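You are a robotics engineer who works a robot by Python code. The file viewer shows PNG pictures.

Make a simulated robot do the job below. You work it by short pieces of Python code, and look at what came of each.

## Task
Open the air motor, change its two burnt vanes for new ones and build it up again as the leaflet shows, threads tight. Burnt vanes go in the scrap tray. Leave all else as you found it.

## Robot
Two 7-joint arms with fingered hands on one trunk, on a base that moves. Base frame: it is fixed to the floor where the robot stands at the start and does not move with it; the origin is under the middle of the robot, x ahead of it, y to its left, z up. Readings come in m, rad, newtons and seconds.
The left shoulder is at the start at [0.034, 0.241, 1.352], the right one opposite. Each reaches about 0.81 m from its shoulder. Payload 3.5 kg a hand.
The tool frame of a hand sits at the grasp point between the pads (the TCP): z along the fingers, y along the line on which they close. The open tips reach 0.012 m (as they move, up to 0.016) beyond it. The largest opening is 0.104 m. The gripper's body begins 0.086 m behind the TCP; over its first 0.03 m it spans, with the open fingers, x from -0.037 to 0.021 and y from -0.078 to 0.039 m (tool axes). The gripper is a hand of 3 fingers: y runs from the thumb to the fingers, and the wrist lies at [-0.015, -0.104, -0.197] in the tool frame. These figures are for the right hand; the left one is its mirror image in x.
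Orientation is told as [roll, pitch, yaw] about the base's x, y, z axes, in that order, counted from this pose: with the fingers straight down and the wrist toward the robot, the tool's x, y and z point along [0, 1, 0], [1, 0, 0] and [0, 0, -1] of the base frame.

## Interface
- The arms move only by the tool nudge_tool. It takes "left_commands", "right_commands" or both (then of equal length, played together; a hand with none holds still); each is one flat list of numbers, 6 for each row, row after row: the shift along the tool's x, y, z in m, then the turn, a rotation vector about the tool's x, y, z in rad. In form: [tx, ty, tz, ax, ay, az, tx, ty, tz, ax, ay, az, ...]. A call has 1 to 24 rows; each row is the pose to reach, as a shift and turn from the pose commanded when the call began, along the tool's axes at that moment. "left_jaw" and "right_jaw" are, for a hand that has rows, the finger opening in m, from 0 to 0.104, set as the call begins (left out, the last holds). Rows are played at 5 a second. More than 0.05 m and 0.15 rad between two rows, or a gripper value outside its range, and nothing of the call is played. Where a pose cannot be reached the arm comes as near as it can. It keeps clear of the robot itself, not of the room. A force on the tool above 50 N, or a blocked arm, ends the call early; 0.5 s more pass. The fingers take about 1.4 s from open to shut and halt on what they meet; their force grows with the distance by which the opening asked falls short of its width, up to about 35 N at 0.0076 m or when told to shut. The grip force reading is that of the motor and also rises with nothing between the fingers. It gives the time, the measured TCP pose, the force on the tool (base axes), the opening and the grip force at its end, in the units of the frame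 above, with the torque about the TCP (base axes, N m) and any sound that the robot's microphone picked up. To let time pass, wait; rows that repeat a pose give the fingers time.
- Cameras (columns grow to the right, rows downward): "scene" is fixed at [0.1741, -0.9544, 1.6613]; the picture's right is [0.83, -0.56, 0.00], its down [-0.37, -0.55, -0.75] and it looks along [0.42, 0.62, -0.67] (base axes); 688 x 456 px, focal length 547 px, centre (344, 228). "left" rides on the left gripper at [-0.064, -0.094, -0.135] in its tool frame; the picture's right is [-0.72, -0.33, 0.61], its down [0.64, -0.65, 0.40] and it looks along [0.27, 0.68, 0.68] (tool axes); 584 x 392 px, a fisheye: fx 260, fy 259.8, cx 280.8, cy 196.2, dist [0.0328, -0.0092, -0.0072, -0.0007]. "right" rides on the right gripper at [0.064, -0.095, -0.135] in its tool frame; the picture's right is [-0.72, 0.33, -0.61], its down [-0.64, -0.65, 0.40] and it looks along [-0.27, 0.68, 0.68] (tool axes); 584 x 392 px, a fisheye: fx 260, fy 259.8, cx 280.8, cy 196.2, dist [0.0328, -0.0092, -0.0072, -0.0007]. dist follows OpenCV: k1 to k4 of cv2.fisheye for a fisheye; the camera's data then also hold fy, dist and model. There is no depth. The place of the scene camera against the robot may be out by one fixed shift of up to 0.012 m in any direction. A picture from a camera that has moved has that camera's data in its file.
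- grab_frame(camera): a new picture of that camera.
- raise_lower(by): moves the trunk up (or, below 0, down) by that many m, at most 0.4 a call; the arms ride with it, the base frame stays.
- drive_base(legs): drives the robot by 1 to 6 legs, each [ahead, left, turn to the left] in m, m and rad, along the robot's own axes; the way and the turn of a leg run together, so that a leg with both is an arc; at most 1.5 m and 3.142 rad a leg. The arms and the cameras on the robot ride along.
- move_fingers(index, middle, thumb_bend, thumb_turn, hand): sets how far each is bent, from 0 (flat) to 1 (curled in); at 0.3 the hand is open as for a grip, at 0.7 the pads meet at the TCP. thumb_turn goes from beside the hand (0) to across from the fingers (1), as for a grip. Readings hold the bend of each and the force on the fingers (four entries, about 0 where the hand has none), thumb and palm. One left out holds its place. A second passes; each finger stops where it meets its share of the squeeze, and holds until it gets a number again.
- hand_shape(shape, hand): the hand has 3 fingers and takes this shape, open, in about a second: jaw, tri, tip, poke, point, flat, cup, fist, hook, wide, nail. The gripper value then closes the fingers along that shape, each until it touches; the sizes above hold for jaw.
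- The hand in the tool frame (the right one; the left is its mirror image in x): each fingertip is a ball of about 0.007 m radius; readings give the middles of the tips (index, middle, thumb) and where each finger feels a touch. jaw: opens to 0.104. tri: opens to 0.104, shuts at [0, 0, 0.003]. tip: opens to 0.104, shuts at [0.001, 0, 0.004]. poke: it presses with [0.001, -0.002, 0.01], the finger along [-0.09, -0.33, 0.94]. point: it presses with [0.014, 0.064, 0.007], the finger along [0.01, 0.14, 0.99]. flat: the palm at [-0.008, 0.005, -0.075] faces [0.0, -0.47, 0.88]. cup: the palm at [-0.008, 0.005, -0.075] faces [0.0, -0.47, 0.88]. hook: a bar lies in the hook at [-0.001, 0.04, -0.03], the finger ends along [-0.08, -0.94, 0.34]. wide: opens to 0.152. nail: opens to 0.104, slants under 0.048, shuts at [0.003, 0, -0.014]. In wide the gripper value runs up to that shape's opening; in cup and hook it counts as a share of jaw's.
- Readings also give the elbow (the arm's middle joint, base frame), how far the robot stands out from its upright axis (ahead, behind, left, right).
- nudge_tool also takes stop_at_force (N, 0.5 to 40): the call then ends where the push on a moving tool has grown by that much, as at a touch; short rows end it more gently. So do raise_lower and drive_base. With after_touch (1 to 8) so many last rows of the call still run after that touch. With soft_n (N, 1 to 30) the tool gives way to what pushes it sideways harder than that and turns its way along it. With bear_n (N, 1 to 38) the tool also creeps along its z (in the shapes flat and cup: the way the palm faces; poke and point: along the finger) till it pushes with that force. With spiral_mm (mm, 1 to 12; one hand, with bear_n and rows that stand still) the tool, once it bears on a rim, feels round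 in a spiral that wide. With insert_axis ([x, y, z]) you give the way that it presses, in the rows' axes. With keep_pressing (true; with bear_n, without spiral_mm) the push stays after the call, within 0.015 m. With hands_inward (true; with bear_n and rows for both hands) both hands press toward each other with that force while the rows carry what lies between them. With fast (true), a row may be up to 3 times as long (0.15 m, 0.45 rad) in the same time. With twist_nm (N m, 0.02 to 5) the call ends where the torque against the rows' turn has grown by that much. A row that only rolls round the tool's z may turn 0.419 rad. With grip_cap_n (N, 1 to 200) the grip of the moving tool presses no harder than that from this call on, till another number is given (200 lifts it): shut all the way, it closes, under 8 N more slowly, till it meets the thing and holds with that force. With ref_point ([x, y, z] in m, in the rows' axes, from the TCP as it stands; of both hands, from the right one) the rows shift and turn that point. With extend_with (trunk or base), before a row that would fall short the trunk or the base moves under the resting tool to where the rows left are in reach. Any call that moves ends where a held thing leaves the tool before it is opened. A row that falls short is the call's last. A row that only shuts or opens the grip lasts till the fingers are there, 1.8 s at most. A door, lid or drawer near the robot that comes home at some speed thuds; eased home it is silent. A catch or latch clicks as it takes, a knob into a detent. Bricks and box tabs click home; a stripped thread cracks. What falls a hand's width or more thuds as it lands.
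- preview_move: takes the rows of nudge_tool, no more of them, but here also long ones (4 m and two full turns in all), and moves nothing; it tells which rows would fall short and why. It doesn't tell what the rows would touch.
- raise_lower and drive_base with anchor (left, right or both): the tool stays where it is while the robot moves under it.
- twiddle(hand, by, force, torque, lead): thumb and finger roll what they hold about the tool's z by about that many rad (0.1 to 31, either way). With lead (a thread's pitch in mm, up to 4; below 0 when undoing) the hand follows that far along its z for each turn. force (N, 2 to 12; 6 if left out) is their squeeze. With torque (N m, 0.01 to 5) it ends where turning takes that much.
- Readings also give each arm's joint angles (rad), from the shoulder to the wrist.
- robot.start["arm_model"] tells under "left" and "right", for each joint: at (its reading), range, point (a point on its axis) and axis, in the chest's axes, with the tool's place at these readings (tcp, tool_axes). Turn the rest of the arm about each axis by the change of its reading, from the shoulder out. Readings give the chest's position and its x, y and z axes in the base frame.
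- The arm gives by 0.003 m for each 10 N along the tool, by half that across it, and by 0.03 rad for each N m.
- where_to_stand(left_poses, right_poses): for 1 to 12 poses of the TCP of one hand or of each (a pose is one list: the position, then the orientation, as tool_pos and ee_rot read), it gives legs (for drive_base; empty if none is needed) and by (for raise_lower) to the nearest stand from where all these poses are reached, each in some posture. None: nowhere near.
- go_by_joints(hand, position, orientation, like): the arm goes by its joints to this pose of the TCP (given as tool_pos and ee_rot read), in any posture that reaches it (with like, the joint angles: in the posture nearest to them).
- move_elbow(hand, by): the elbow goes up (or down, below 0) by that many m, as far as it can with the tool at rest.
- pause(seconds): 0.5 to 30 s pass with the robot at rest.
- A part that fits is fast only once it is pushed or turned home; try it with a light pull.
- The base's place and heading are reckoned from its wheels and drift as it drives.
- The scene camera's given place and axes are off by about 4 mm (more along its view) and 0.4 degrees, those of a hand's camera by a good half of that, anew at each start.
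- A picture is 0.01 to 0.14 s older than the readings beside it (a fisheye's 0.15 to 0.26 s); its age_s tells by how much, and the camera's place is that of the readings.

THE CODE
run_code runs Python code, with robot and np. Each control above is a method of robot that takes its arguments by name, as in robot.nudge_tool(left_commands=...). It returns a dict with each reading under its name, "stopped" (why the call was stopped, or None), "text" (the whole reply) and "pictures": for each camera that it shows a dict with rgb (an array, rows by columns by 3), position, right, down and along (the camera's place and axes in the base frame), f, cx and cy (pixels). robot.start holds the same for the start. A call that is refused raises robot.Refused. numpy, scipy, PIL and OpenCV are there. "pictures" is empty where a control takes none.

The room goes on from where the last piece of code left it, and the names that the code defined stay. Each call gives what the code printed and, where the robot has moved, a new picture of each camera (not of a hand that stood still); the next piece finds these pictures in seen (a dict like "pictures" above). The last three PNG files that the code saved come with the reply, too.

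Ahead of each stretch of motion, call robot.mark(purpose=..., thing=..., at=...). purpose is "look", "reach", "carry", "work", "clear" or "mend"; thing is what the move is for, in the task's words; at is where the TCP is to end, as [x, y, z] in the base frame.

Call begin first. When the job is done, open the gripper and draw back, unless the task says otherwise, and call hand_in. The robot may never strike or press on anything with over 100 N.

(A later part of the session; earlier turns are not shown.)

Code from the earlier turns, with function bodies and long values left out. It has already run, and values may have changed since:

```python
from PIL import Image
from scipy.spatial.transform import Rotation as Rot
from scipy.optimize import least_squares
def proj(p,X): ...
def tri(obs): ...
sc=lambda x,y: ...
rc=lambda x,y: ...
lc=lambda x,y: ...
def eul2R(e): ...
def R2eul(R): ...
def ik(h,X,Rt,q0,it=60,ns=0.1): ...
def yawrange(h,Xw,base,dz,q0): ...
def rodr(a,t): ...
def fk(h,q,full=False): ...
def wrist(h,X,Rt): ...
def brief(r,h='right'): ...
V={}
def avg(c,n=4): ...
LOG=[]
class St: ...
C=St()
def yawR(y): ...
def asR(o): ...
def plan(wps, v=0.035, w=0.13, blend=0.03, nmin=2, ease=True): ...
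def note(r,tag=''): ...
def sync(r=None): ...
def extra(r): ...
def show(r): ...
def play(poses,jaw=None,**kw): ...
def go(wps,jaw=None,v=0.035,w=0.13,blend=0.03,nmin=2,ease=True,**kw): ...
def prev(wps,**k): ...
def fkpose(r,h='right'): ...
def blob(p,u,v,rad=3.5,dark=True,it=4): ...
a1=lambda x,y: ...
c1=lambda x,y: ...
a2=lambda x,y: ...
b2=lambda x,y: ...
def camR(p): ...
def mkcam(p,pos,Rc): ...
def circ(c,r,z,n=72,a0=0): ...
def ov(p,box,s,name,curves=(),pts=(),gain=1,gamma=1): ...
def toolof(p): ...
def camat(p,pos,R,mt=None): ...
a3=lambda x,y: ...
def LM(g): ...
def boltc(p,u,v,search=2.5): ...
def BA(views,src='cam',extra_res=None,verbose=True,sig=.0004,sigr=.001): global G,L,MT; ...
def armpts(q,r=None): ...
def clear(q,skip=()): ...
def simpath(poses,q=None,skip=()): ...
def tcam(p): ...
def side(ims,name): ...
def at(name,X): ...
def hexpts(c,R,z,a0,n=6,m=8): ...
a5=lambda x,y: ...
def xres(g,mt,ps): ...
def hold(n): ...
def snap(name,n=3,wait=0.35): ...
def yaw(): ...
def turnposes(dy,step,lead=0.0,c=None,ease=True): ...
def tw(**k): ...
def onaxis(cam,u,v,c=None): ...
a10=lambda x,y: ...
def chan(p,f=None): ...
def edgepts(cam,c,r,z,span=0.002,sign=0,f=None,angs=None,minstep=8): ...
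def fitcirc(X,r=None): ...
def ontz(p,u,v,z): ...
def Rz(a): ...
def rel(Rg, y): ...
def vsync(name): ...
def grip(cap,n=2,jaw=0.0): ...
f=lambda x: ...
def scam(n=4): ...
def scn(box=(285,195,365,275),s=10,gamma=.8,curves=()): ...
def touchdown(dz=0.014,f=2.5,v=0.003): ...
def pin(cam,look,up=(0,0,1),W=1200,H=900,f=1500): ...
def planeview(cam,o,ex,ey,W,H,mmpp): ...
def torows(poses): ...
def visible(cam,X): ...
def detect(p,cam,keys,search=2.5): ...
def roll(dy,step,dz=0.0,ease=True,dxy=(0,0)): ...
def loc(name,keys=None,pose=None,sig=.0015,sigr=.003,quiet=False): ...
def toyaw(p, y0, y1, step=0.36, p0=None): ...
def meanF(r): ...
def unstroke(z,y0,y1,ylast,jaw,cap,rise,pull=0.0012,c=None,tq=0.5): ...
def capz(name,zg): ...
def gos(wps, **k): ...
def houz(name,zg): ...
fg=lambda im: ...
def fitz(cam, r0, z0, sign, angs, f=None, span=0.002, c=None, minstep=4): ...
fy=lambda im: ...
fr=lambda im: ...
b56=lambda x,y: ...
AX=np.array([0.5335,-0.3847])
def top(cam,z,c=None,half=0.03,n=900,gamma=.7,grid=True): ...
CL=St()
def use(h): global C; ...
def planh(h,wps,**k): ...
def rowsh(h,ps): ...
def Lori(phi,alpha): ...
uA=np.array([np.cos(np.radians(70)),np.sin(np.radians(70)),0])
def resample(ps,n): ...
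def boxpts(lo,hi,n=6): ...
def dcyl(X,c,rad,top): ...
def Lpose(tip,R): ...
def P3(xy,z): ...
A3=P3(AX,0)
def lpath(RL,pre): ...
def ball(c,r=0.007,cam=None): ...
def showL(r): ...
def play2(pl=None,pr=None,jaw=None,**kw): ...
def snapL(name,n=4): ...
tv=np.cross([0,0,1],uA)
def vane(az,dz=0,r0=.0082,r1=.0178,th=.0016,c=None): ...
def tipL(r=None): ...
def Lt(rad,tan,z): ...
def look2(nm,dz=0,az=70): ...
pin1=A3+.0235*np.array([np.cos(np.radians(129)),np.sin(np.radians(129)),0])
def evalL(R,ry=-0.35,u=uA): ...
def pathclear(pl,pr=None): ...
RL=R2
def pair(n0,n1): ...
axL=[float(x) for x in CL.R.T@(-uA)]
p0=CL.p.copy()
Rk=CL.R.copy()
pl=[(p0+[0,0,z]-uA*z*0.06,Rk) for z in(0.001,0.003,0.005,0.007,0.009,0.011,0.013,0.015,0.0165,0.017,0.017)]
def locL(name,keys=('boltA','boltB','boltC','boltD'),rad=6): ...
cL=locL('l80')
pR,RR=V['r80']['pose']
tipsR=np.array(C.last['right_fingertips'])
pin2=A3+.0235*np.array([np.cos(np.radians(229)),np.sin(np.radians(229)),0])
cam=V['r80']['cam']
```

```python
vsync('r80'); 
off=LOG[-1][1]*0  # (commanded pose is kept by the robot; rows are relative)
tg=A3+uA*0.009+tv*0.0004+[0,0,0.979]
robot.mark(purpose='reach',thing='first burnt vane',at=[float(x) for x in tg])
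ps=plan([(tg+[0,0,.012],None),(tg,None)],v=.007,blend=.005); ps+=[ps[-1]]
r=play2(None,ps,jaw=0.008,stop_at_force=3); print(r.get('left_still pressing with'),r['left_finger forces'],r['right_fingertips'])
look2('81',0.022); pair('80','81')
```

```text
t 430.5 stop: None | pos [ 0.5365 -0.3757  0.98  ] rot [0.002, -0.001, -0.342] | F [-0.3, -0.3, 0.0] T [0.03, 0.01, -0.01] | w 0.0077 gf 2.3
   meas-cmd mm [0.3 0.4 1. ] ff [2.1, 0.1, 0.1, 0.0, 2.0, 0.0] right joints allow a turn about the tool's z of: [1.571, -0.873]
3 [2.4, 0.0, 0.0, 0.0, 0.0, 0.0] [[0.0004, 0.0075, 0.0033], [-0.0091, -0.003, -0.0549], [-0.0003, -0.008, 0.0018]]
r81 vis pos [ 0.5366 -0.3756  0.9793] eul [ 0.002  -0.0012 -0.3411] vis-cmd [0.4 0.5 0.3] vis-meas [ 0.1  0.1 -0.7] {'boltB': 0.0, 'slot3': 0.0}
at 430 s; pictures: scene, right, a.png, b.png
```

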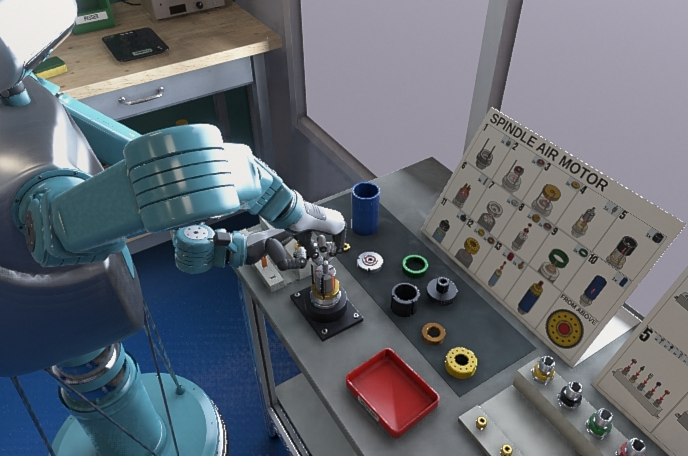

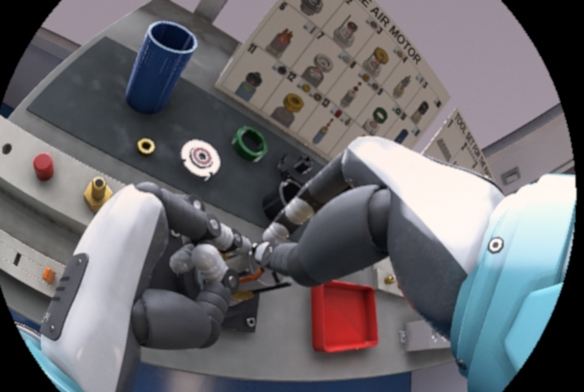

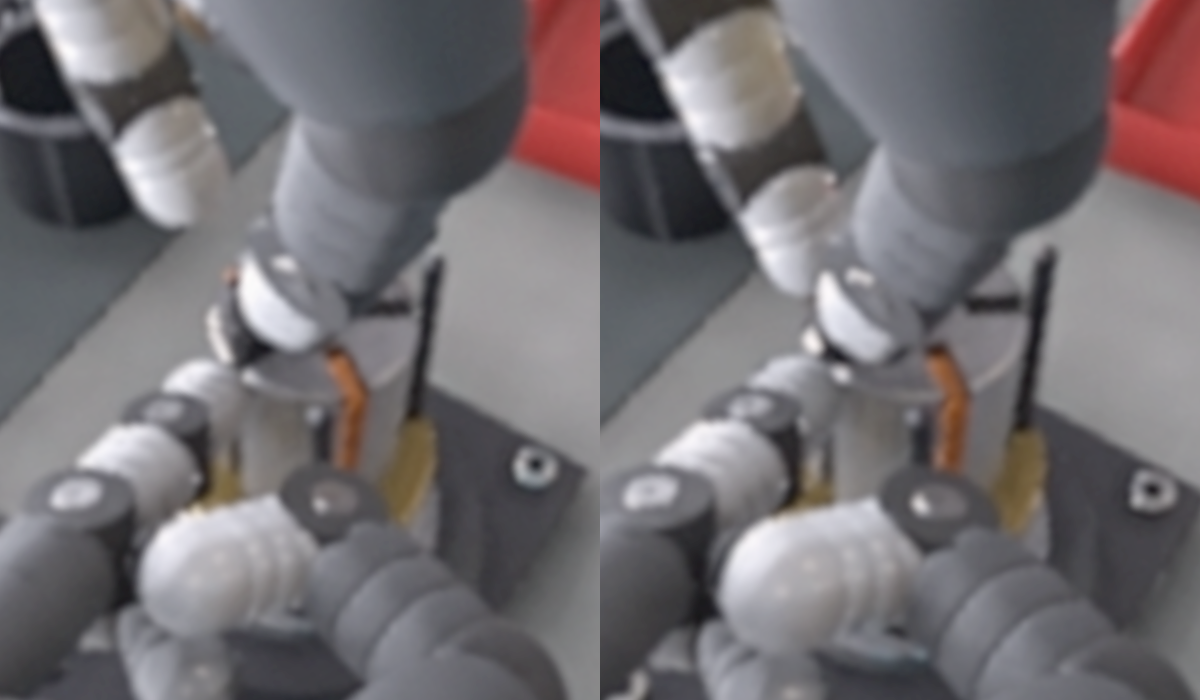

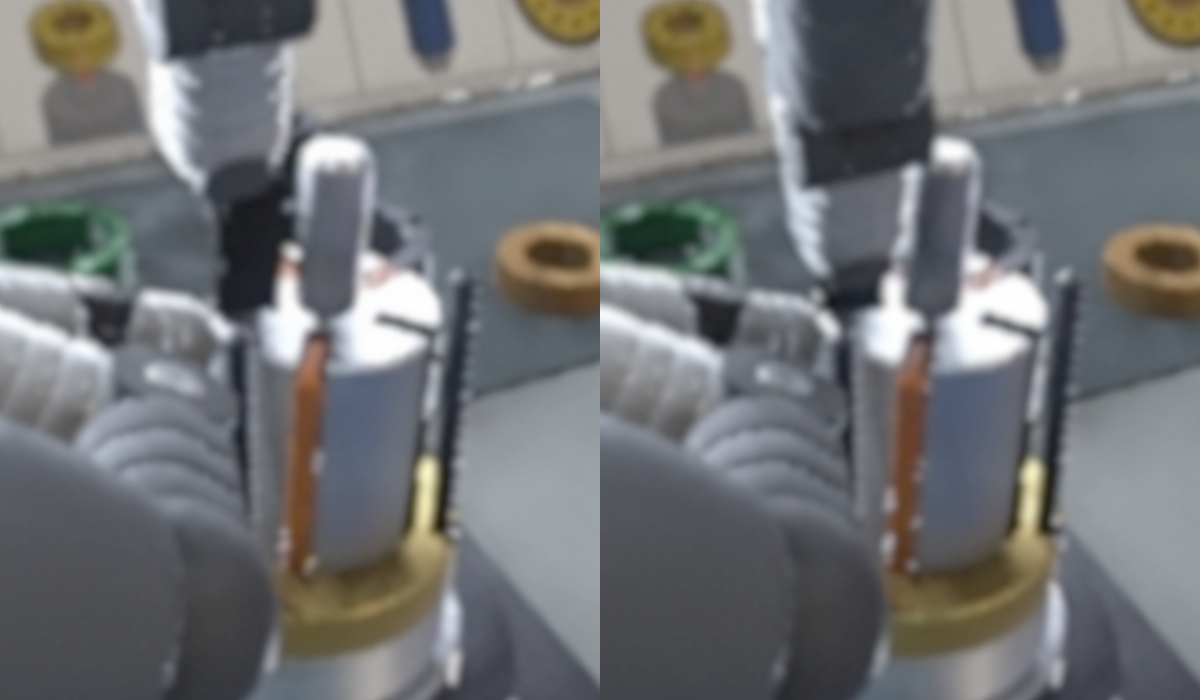

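```python
print(r['text'])
for tag,p,R,q in LOG:
    if q['right_shape']=='tip': print(q['t'],q['right_grip_width'],round(q['right_fingertips'][0][1]-q['right_fingertips'][2][1],4),q['right_bend'],q['right_grasp_force'],end=' | ')
cL=locL('l81'); pR,RR=V['r81']['pose']; tipsR=np.array(C.last['right_fingertips'])
ov(cL,(280,195,380,300),10,'a.png',curves=[ball(pR+RR@tipsR[0],cam=cL),ball(pR+RR@tipsR[2],cam=cL)],gamma=.5)
cam=V['r81']['cam']
ov(cam,(220,205,310,295),11,'b.png',curves=[ball(pR+RR@tipsR[0],cam=cam),ball(pR+RR@tipsR[2],cam=cam)],gamma=.55)
s=scam(8); ov(s,(295,235,355,305),14,'c.png',gamma=.7)
```

```text
t: 430.5
left_tool_pos: [0.5365, -0.3632, 0.9535]
left_ee_rot: [-1.226, -0.081, 0.461]
left_contact_force: [1.4, 1.7, -1.1]
left_still pressing with: 3
left_ft_torque: [0.0, 0.02, -0.02]
left_grip_width: 0.0001
left_grasp_force: 0.1
left_shape: poke
left_bend: [0.71, 0.93, 1.0, 1.0]
left_finger forces: [2.4, 0.0, 0.0, 0.0, 0.0, 0.0]
left_fingertips: [[-0.0016, 0.001, 0.0029], [0.0091, -0.0034, -0.047], [-0.0051, -0.003, -0.0418]]
left_touch: [[-0.0029, -0.0036, 0.0066], -, -]
left_joint angles: [1.012, -0.394, -1.655, 1.365, -0.44, -1.367, 2.756]
left_elbow: [0.3895, 0.0383, 0.9988]
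right_tool_pos: [0.5365, -0.3757, 0.98]
right_ee_rot: [0.002, -0.001, -0.342]
right_contact_force: [-0.3, -0.3, 0.0]
right_ft_torque: [0.03, 0.01, -0.01]
right_grip_width: 0.0077
right_grasp_force: 2.3
right_shape: tip
right_bend: [0.7, 0.98, 0.68, 1.0]
right_finger forces: [2.1, 0.1, 0.1, 0.0, 2.0, 0.0]
right_fingertips: [[0.0004, 0.0075, 0.0033], [-0.0091, -0.003, -0.0549], [-0.0003, -0.008, 0.0018]]
right_touch: [[0.0012, 0.0036, 0.0025], -, [0.0001, -0.0011, 0.0023]]
right_joint angles: [-0.248, 2.29, 0.168, 2.45, 0.965, -0.911, 1.895]
right_elbow: [0.2922, -0.5255, 1.3491]
right joints allow a turn about the tool's z of: [1.571, -0.873]
trunk travel left (down, up): [-0.271, 0.483]
robot x, y, heading: [0.1145, -0.0638, -0.001]
stands out: [0.467, 0.24, 0.31, 0.54]
chest position: [0.1668, -0.061, 1.1761]
chest axes: [[0.9884, 0.001, -0.1518], [-0.001, 1.0, -0.0002], [0.1518, 0.0004, 0.9884]]
7.1 0.0363 0.0537 [0.54, 0.93, 0.56, 1.0] 0.0 | 8.4 0.0363 0.0537 [0.54, 0.93, 0.56, 1.0] 0.2 | 10.6 0.0108 0.0271 [0.66, 0.99, 0.65, 1.0] 15.0 | 12.5 0.0085 0.0257 [0.65, 1.0, 0.65, 1.0] 6.9 | 15.0 0.0103 0.0249 [0.66, 1.0, 0.65, 1.0] 7.3 | 16.2 0.0104 0.0249 [0.66, 1.0, 0.65, 1.0] 7.8 | 18.4 0.0411 0.0544 [0.54, 0.93, 0.55, 1.0] 0.1 | 21.0 0.0416 0.0544 [0.54, 0.93, 0.55, 1.0] 0.1 | 22.0 0.0349 0.0465 [0.57, 0.93, 0.57, 1.0] 0.1 | 23.2 0.0245 0.0324 [0.64, 0.96, 0.62, 1.0] 10.3 | 24.9 0.0191 0.0305 [0.64, 1.0, 0.64, 1.0] 24.3 | 28.6 0.0157 0.0251 [0.67, 1.0, 0.63, 1.0] 35.2 | 64.2 0.0285 0.0443 [0.58, 0.93, 0.59, 1.0] 0.1 | 139.5 0.025 0.0406 [0.6, 0.93, 0.61, 1.0] 0.0 | 156.7 0.0159 0.0315 [0.63, 1.0, 0.63, 1.0] 6.2 | 158.3 0.0148 0.0307 [0.63, 1.0, 0.64, 1.0] 10.0 | 163.7 0.0148 0.0307 [0.63, 1.0, 0.64, 1.0] 9.8 | 164.7 0.0148 0.0307 [0.63, 1.0, 0.64, 1.0] 10.1 | 166.1 0.0152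 0.0315 [0.63, 1.0, 0.64, 1.0] 10.4 | 167.2 0.0152 0.0315 [0.63, 1.0, 0.64, 1.0] 9.7 | 169.7 0.04 0.0559 [0.54, 0.93, 0.56, 1.0] 0.0 | 171.7 0.04 0.0559 [0.54, 0.93, 0.56, 1.0] 0.1 | 363.3 0.1006 0.1186 [0.3, 0.9, 0.19, 0.99] 0.1 | 366.0 0.0332 0.0486 [0.56, 0.93, 0.57, 1.0] 0.0 | 366.7 0.0332 0.0486 [0.56, 0.93, 0.57, 1.0] 0.0 | 368.5 0.0182 0.0286 [0.65, 1.0, 0.63, 1.0] 12.0 | 369.6 0.0181 0.0285 [0.65, 1.0, 0.63, 1.0] 14.0 | 370.6 0.0158 0.0287 [0.64, 1.0, 0.64, 1.0] 7.9 | 374.5 0.0171 0.0296 [0.65, 1.0, 0.64, 1.0] 7.6 | 375.9 0.0166 0.0278 [0.65, 1.0, 0.64, 1.0] 8.1 | 378.1 0.0332 0.048 [0.58, 0.93, 0.57, 1.0] 0.0 | 380.4 0.0331 0.048 [0.58, 0.93, 0.57, 1.0] 0.1 | 412.9 0.104 0.1189 [0.3, 0.91, 0.33, 0.98] 0.0 | 416.1 0.0127 0.0262 [0.65, 0.93, 0.65, 1.0] 0.1 | 417.2 0.0127 0.0262 [0.65, 0.93, 0.65, 1.0] 0.0 | 420.0 0.0129 0.0264 [0.65, 0.93, 0.65, 1.0] 0.0 | 423.3 0.0129 0.0264 [0.65, 0.93, 0.65, 1.0] 0.0 | 425.9 0.0129 0.0264 [0.65, 0.93, 0.65, 1.0] 0.0 | 428.7 0.0129 0.0264 [0.65, 0.93, 0.65, 1.0] 0.0 | 430.5 0.0077 0.0155 [0.7, 0.98, 0.68, 1.0] 2.3 | {'boltA': [0.8, 0.6], 'boltB': [0.7, 0.7]}
[ 0.0002  0.0005 -0.     -0.0003 -0.0002  0.0022] [-0.1  0.1  0.  -0.2  0.1  0.3 -0.  -0.1 -0.   0.4]
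at 430 s; pictures: a.png, b.png, c.png
```

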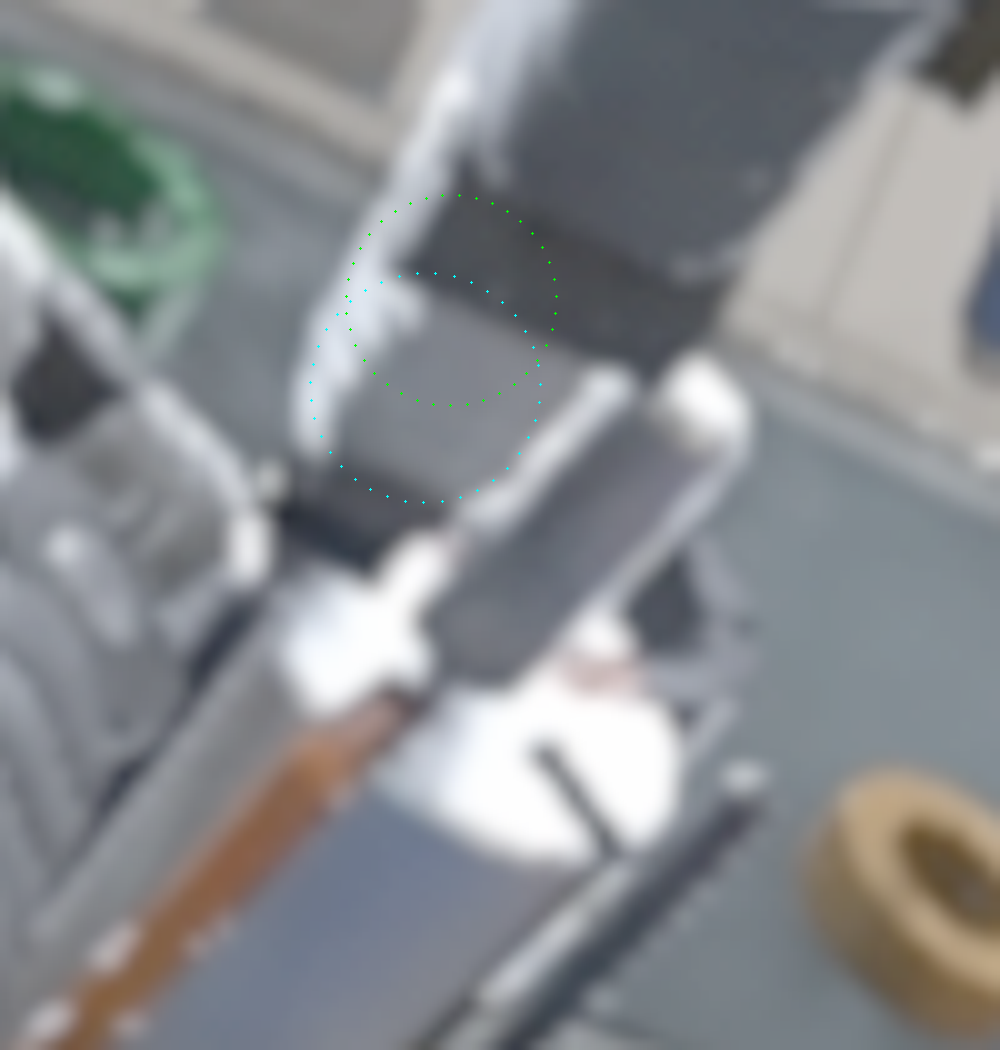

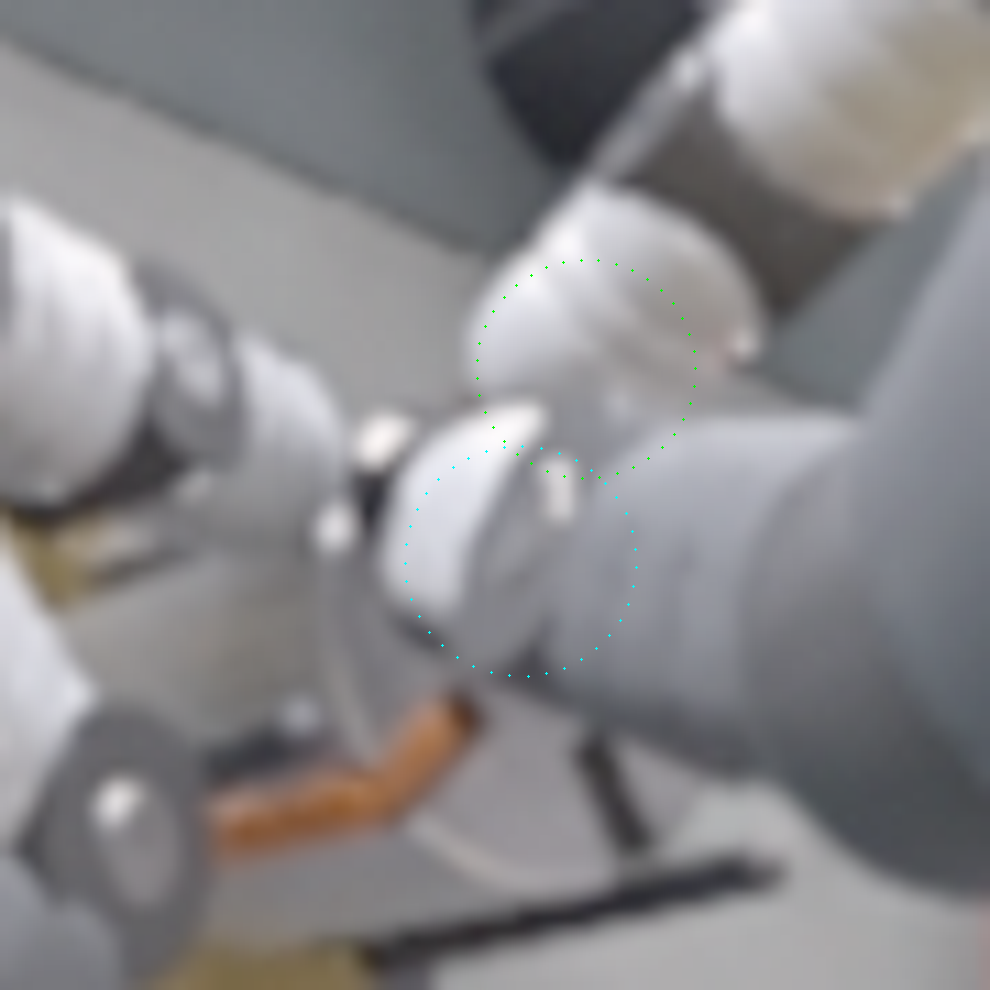

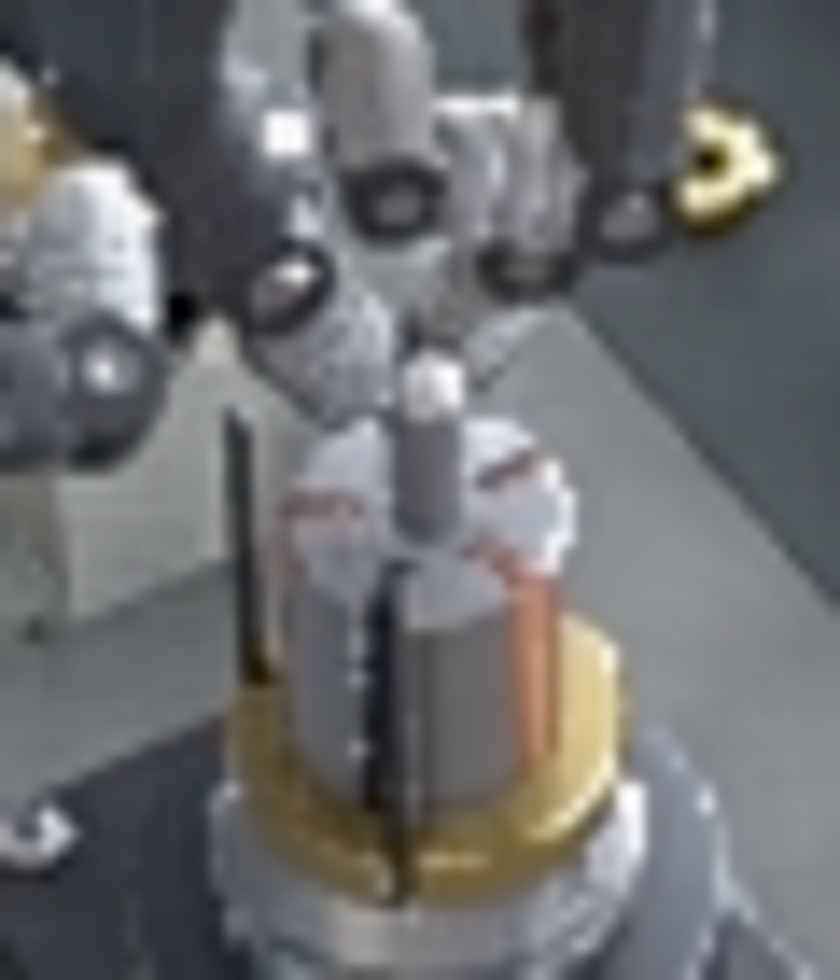

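```python
vsync('r81')
r=grip(6,n=3,jaw=0.0); print(r.get('left_still pressing with'))
robot.mark(purpose='carry',thing='first burnt vane',at=[0.521,-0.58,0.90])
# left eases off and drops back to its waiting place while the right lifts
t0=tipL()[0]
pl=planh('l',[(Lpose(A3+uA*.027+[0,0,.951],RL),RL),(Lpose(A3+uA*.036+[0,0,.935],RL),RL)],v=.005,blend=.006)
n=len(pl)
pr=[(C.p+uA*x+[0,0,z],C.R.copy()) for x,z in[(0,0),(.0005,0.0005),(.0015,.002),(.002,.006),(.0025,.011),(.003,.017),(.003,.023),(.003,.029),(.003,.033),(.003,.033)]]
print(n,len(pr))
r=play2(pl,pr); print(r['right_fingertips'],r.get('right_touch'))
look2('82'); pair('81','82')
```

```text
t 431.6 stop: None | pos [ 0.5365 -0.3757  0.9797] rot [0.002, -0.001, -0.342] | F [-0.1, -0.1, -0.4] T [-0.01, -0.01, -0.06] | w 0.0094 gf 6.4
   meas-cmd mm [-0.1 -0.1  0.4] ff [3.2, 0.0, 0.1, 0.0, 3.1, 0.0] right joints allow a turn about the tool's z of: [1.571, -0.873]
   tips [[0.0004, 0.0075, 0.0033], [-0.0089, -0.0021, -0.0578], [-0.0003, -0.008, 0.0018]] touch [[0.0016, 0.0025, 0.0025], None, [0.001, -0.0016, 0.0016]]
3
7 10
t 433.8 stop: None | pos [ 0.5375 -0.373   1.0121] rot [0.002, -0.001, -0.342] | F [-0.2, -0.1, -0.3] T [-0.01, -0.01, -0.02] | w 0.0094 gf 6.3
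   meas-cmd mm [-0.1 -0.2 -0.2] ff [3.2, 0.0, 0.0, 0.1, 3.1, 0.0] left joints allow a turn about the tool's z of: [3.665, 0.0] / right joints allow a turn about the tool's z of: [1.745, -0.698]
t 433.8 stop: None | pos [ 0.5453 -0.3492  0.9339] rot [-1.216, -0.082, 0.462] | F [0.5, 0.4, -0.2] T [-0.01, 0.0, 0.01] | w 0.0001 gf 0.1
   L meas-cmd mm [ 1.8 -0.8 -0.5] ff [0.0, 0.0, 0.0, 0.0, 0.0, 0.0] tip [-0.0034, -0.0017, 0.0024] meanF None touch None
[[0.0004, 0.0075, 0.0033], [-0.0089, -0.0021, -0.0578], [-0.0003, -0.008, 0.0018]] [[0.0007, 0.0016, 0.0013], None, [0.0015, -0.0019, 0.0024]]
r82 vis pos [ 0.5371 -0.3731  1.0099] eul [ 0.002  -0.0015 -0.341 ] vis-cmd [-0.5 -0.3 -2.4] vis-meas [-0.4 -0.1 -2.2] {'boltB': 0.1, 'hole1': 0.1, 'slot3': 0.1}
at 434 s; pictures: scene, right, left, a.png, b.png
```

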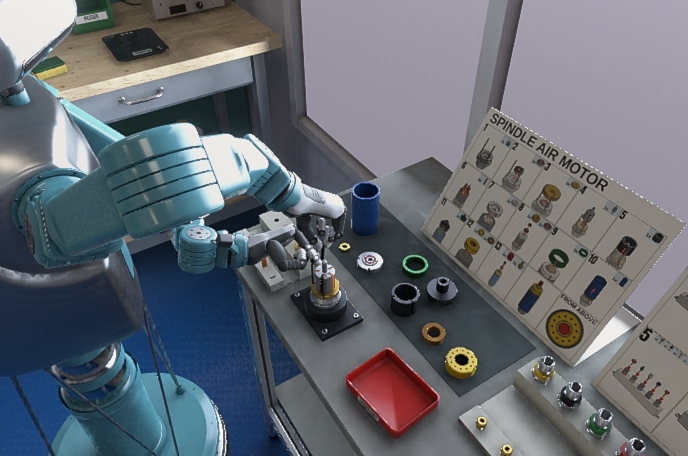

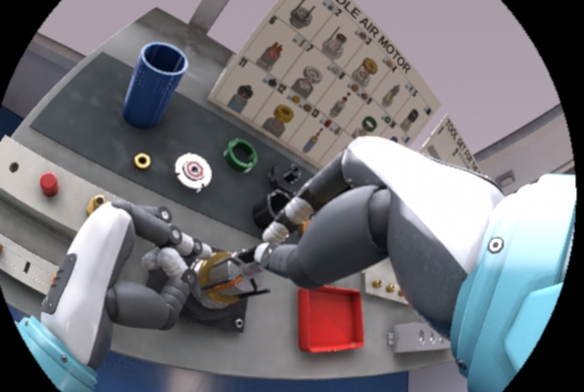

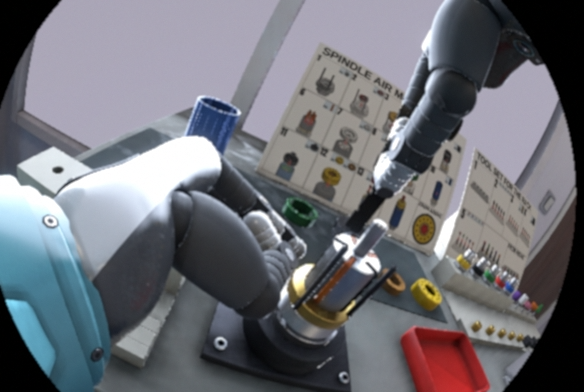

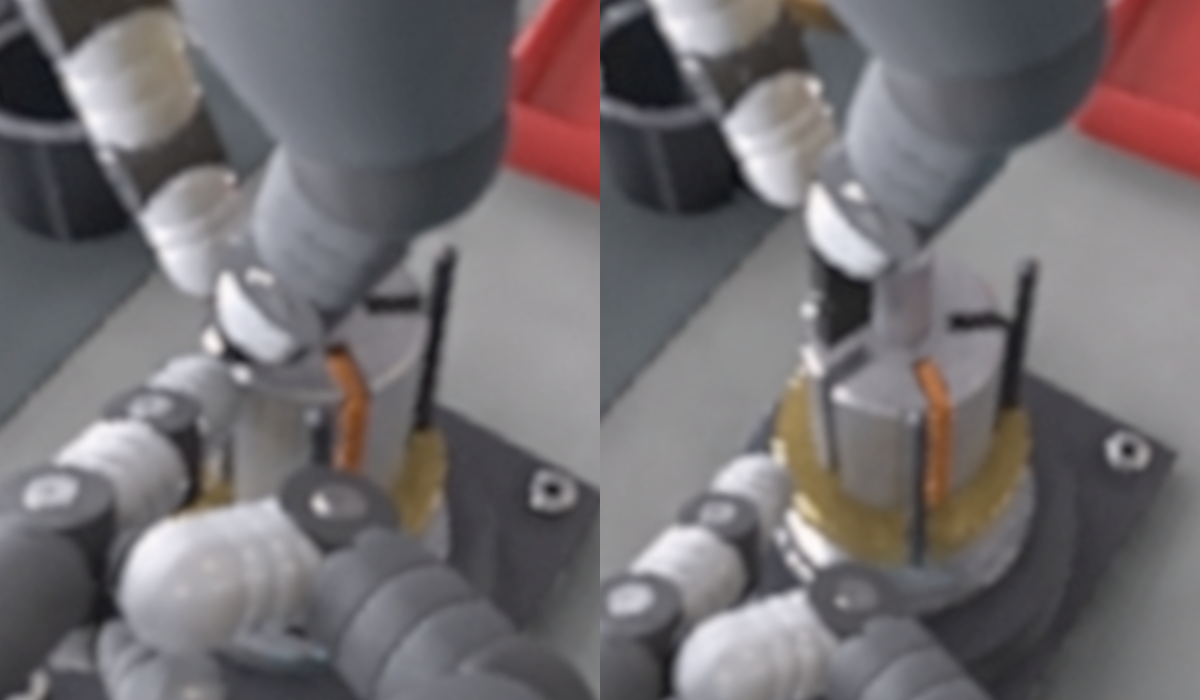

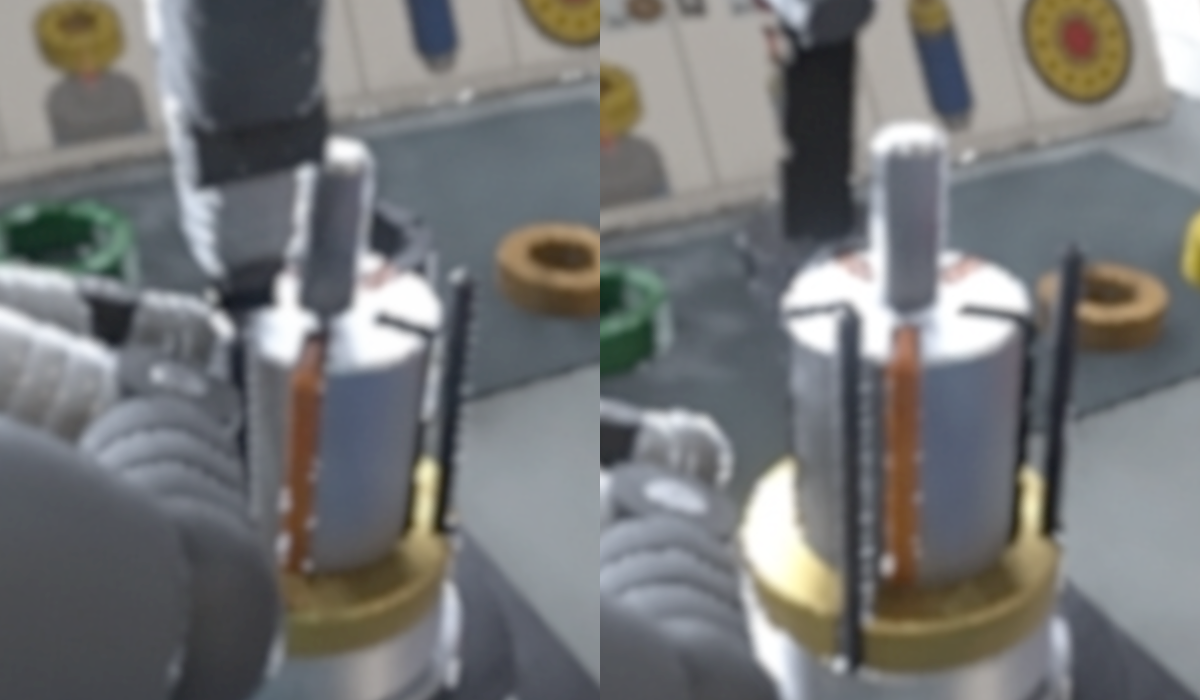

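```python
sync(); 
T1=np.array([0.521,-0.580,0.898])
wp=[((0.548,-0.378,1.034),-0.25),((0.545,-0.46,1.03),0.2),((0.524,-0.565,0.96),0.8),(T1+[0,0,.02],0.9),(T1,0.9)]
print(simpath(plan(wp))[1:]); r=prev(wp)
if r['text'].startswith('every row'):
    robot.mark(purpose='carry',thing='first burnt vane',at=[float(x) for x in T1])
    r=gos(wp,v=.03); print(r.get('right_touch'))
    snap('r83',wait=0)
    s=scam(6); ov(s,(330,310,460,445),7,'a.png',gamma=.8)
```

```text
(np.float64(1.866058715566329e-05), (np.float64(0.084), 'motor', 13))
13 rows: every row is in reach
right fingertips at the last pose, as now bent (base frame): [[0.524, -0.574, 0.895], [0.526, -0.588, 0.957], [0.515, -0.587, 0.897]]
t 436.8 stop: None | pos [ 0.5194 -0.5826  0.8973] rot [0.002, 0.004, 0.897] | F [0.4, 0.4, 1.0] T [0.0, 0.0, -0.01] | w 0.0095 gf 6.2
   meas-cmd mm [-1.6 -2.6 -0.7] ff [3.0, 0.0, 0.1, 0.0, 3.0, 0.1] right joints allow a turn about the tool's z of: [0.698, -2.094]
[[0.0008, 0.0014, 0.0021], None, [0.0011, -0.002, 0.0022]]
at 437 s; pictures: scene, right, a.png
```

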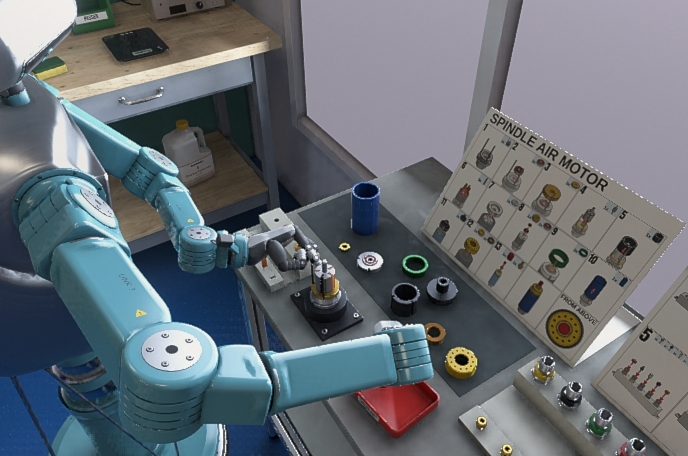

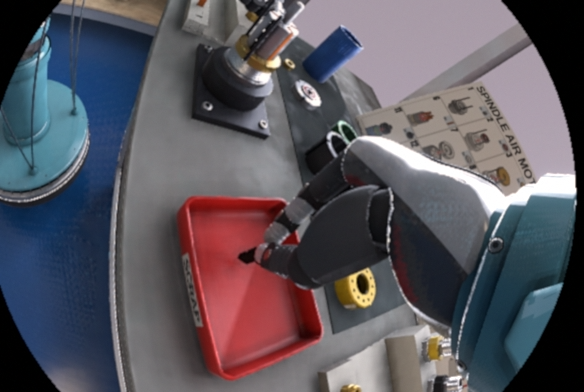

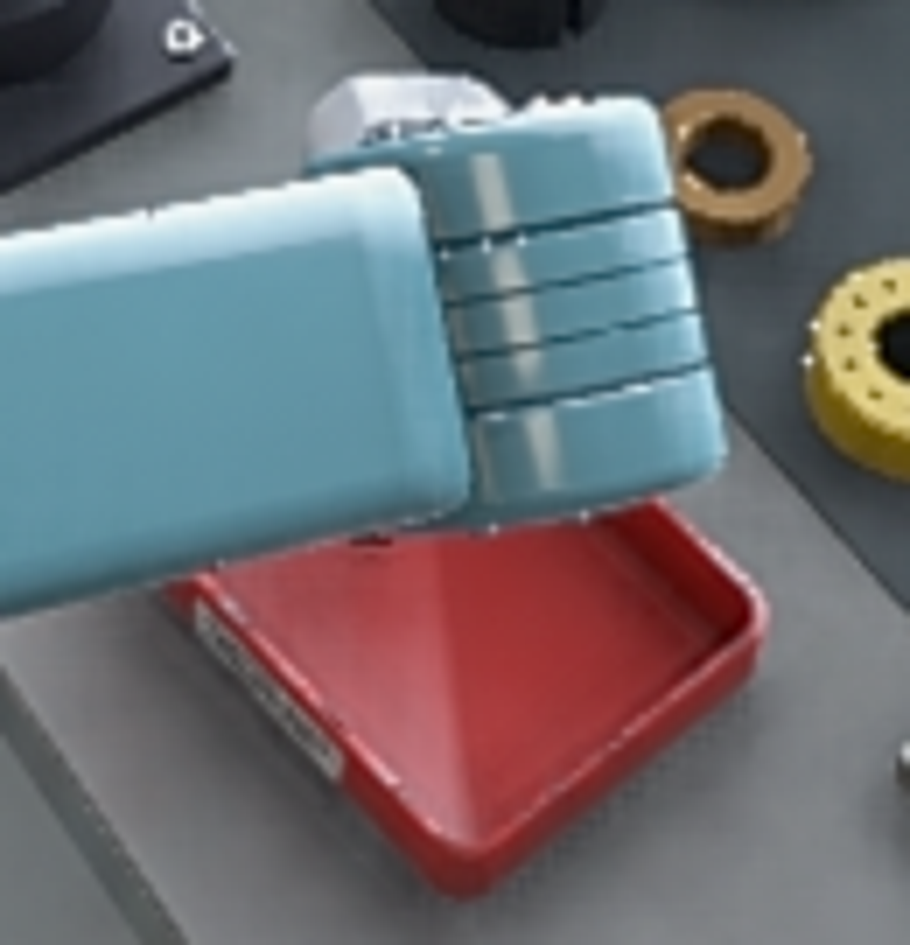

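```python
wp=[(C.p+[0,0,.03],0.95),((0.523,-0.54,0.985),1.35),((0.532,-0.43,1.02),1.95),(A3+[0,0,1.012],2.16),(A3+[0,0,0.998],2.16)]
print(simpath(plan(wp))[1:]); r=prev(wp)
ps=plan(wp,v=.03); print(pathclear([(CL.p,CL.R)]*len(ps),ps))
if r['text'].startswith('every row'):
    robot.mark(purpose='clear',thing='first burnt vane',at=[float(x) for x in C.p+[0,0,.03]])
    r=play(hold(2)+plan([(C.p+[0,0,.016],None)],v=.01,ease=False),jaw=0.022)
    robot.mark(purpose='reach',thing='rotor shaft',at=[float(x) for x in A3+[0,0,.98]])
    wp[0]=(C.p+[0,0,.02],0.97)
    r=gos(wp,v=.03)
    snap('r84',wait=0); loc('r84'); cam=V['r84']['cam']
    u=proj(cam,A3+[0,0,.96]).round().astype(int); ov(cam,(u[0]-55,u[1]-45,u[0]+55,u[1]+45),10,'a.png',curves=[circ(AX,.0175,.957),circ(AX,.005,.9805),vane(np.radians(214))],gamma=.7)
    cL=locL('l84' if snapL('l84') else '')
    ov(cL,(280,170,420,320),7,'b.png',curves=[circ(AX,.0175,.957),circ(AX,.005,.9805)],gamma=.6)
```

```text
(np.float64(1.3839877705473533e-05), (np.float64(0.057), 'motor', 14))
13 rows: every row is in reach
right fingertips at the last pose, as now bent (base frame): [[0.528, -0.379, 0.995], [0.542, -0.382, 1.056], [0.538, -0.392, 0.996]]
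((0.0195, 'pin', 6, 0), (0.0486, 6, 0, 12))
t 438.9 stop: None | pos [ 0.5188 -0.5818  0.9153] rot [-0.001, 0.006, 0.895] | F [-0.9, -0.8, -0.9] T [0.01, 0.02, 0.0] | w 0.0221 gf 0.1
   meas-cmd mm [-2.2 -1.8  1.3] ff [0.0, 0.0, 0.0, 0.1, 0.0, 0.0] right joints allow a turn about the tool's z of: [0.698, -2.094]
t 441.8 stop: None | pos [ 0.5334 -0.3858  0.998 ] rot [0.0, 0.002, 2.154] | F [0.1, -0.5, -1.0] T [-0.02, -0.03, 0.01] | w 0.0221 gf 0.0
   meas-cmd mm [-0.1 -1.1  0. ] ff [0.0, 0.0, 0.1, 0.0, 0.1, 0.0] right joints allow a turn about the tool's z of: [4.363, -1.745]
r84 vis pos [ 0.534  -0.3861  0.9982] eul [0.0001 0.0021 2.1527] vis-cmd [ 0.5 -1.4  0.2] vis-meas [ 0.6 -0.3  0.2] {'boltB': 0.1, 'boltC': 0.1}
{'boltA': [-0.1, -0.5], 'boltB': [0.4, 0.0]}
[ 0.0002 -0.0004 -0.0009 -0.0005  0.0004  0.0019] [ 0.   0.2 -0.1 -0.2  0.1 -0.2 -0.5 -0.1  0.1  0.4]
at 442 s; pictures: scene, right, a.png, b.png
```

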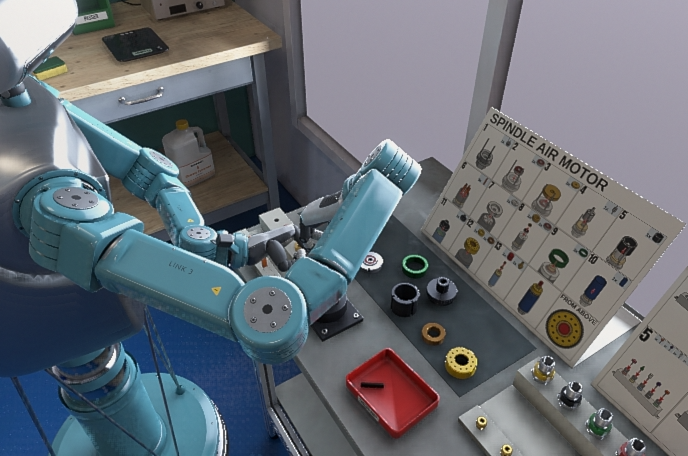

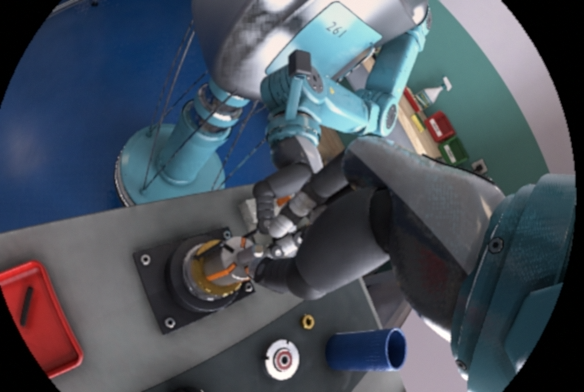

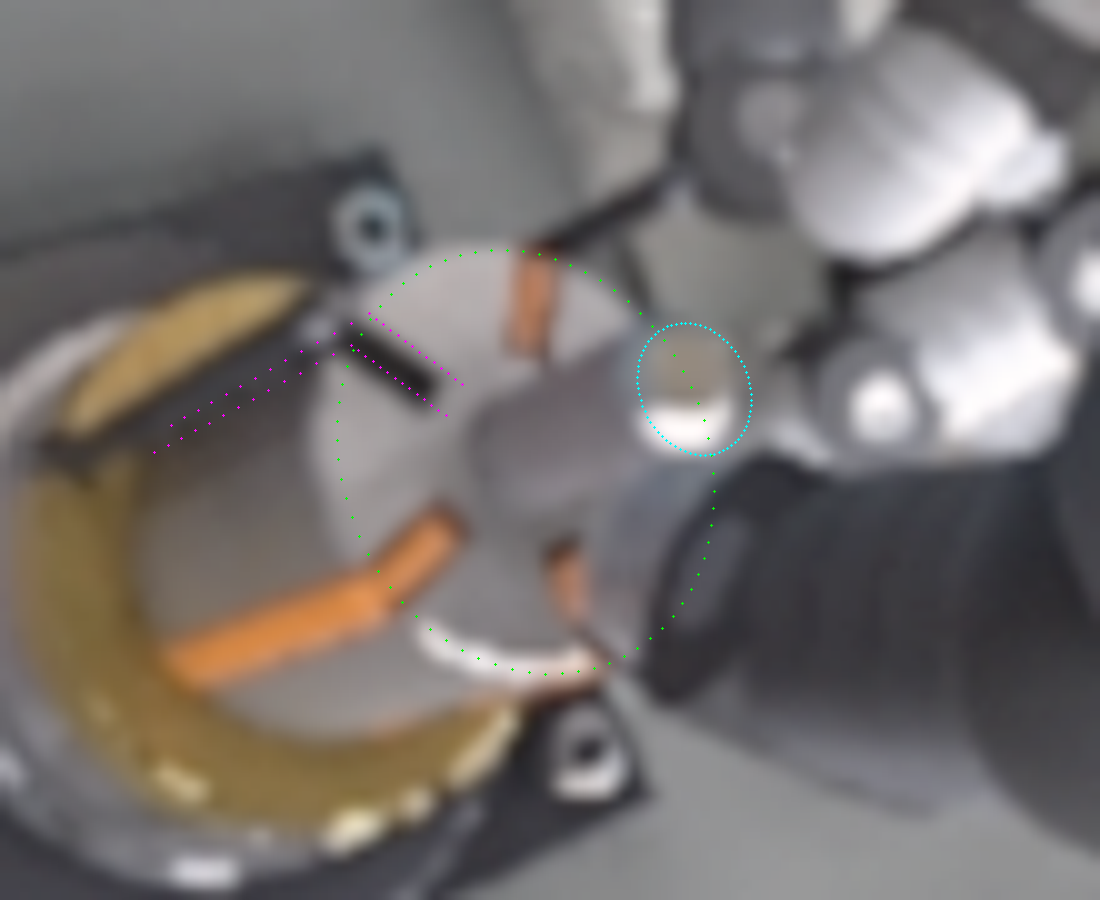

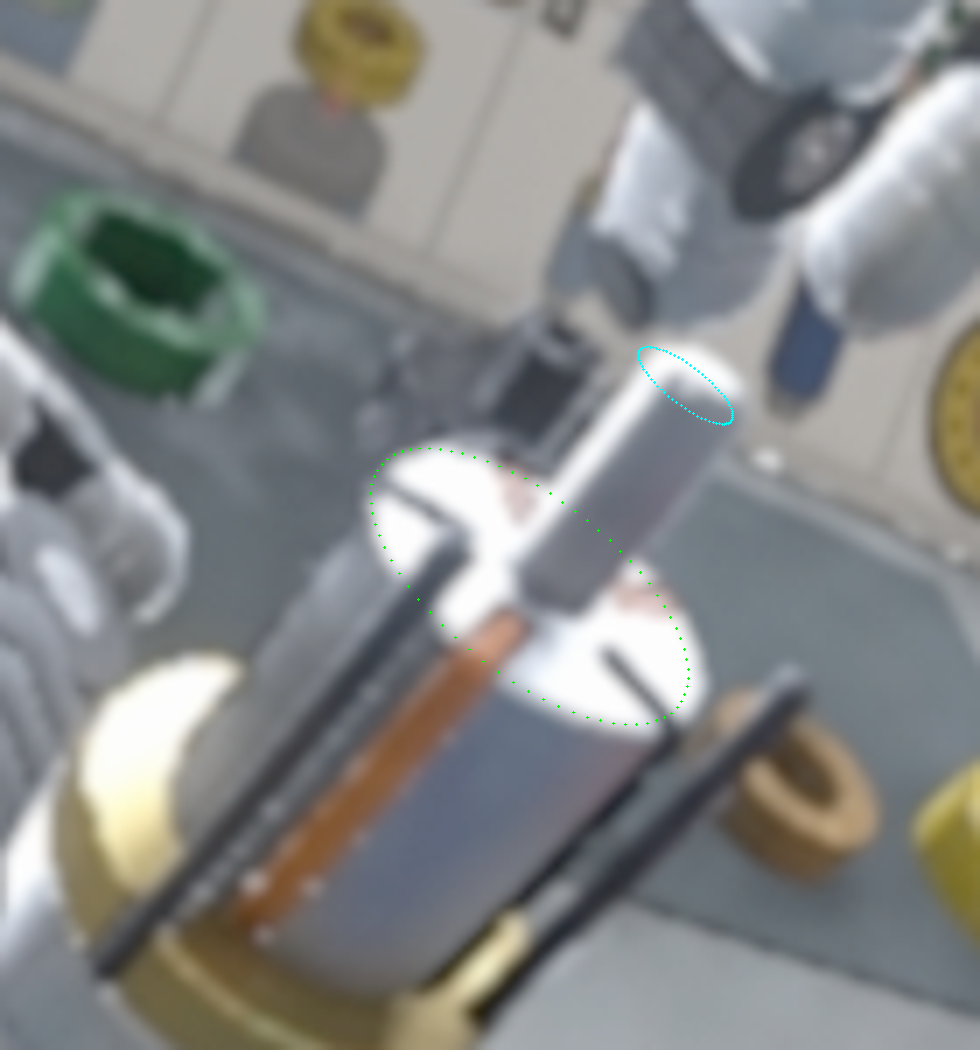

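```python
vsync('r84')
tg=A3+[0,-0.0005,0.9795]
ps=plan([(tg,2.16)],v=.009)
sv=(C.p.copy(),C.R.copy()); C.p,C.R=ps[-1][0].copy(),ps[-1][1].copy(); rl=toyaw(A3+[0,0,.9795],2.16,-0.37,0.30); C.p,C.R=sv
print(pathclear([(CL.p,CL.R)]*len(rl),rl))
r=robot.preview_move(right_commands=torows(ps+rl)); print(r['text'])
if r['text'].startswith('every row'):
    r=play(ps,stop_at_force=4)
    if not r['stopped']:
        r=grip(7,n=3)
        robot.mark(purpose='work',thing='rotor',at=[float(x) for x in A3+[0,0,.9795]])
        rl=toyaw(A3+[0,0,.9795],2.16,-0.37,0.30)
        r=play(rl+[rl[-1]],twist_nm=0.25); print(r.get('right_touch'))
        look2('85')
```

```text
((0.0195, 'pin', 6, 0), (0.0366, 5, 0, 0))
every row is in reach
right fingertips at the last pose, as now bent (base frame): [[0.55, -0.39, 0.975], [0.527, -0.39, 1.026], [0.515, -0.377, 0.976]]
t 443.0 stop: None | pos [ 0.5343 -0.3849  0.9784] rot [-0.002, 0.0, 2.163] | F [0.5, 0.5, -0.3] T [0.0, -0.02, 0.0] | w 0.0221 gf 0.0
   meas-cmd mm [ 0.8  0.3 -1.1] ff [0.1, 0.0, 0.1, 0.1, 0.0, 0.0] right joints allow a turn about the tool's z of: [4.014, -1.745]
t 444.9 stop: None | pos [ 0.5343 -0.3847  0.9783] rot [-0.002, 0.0, 2.163] | F [0.4, 0.0, 0.7] T [0.0, 0.01, -0.02] | w 0.0065 gf 7.7
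   meas-cmd mm [ 0.8  0.5 -1.2] ff [6.3, 0.1, 0.0, 0.1, 5.6, 0.0] right joints allow a turn about the tool's z of: [4.014, -1.745]
   tips [[0.0009, 0.0097, 0.0042], [-0.0081, -0.0039, -0.0545], [0.0004, -0.011, 0.0037]] touch [[0.0019, 0.0049, 0.0047], None, [0.0001, -0.0053, 0.0033]]
t 447.7 stop: None | pos [ 0.5334 -0.3838  0.9799] rot [0.002, -0.002, -0.369] | F [-0.2, -1.3, 0.2] T [0.0, -0.01, 0.03] | w 0.0064 gf 3.0
   meas-cmd mm [-0.1  0.9  0.4] ff [2.5, 0.1, 0.0, 0.0, 2.9, 0.0] right joints allow a turn about the tool's z of: [1.571, -4.189]
[[0.0012, 0.0032, 0.0039], None, [0.0005, -0.0055, 0.0021]]
r85 vis pos [ 0.5326 -0.3842  0.9801] eul [ 0.0017 -0.0017 -0.3691] vis-cmd [-0.9  0.5  0.6] vis-meas [-0.8 -0.4  0.2] {'boltB': 0.0}
at 448 s; pictures: scene, right, a.png, b.png
```

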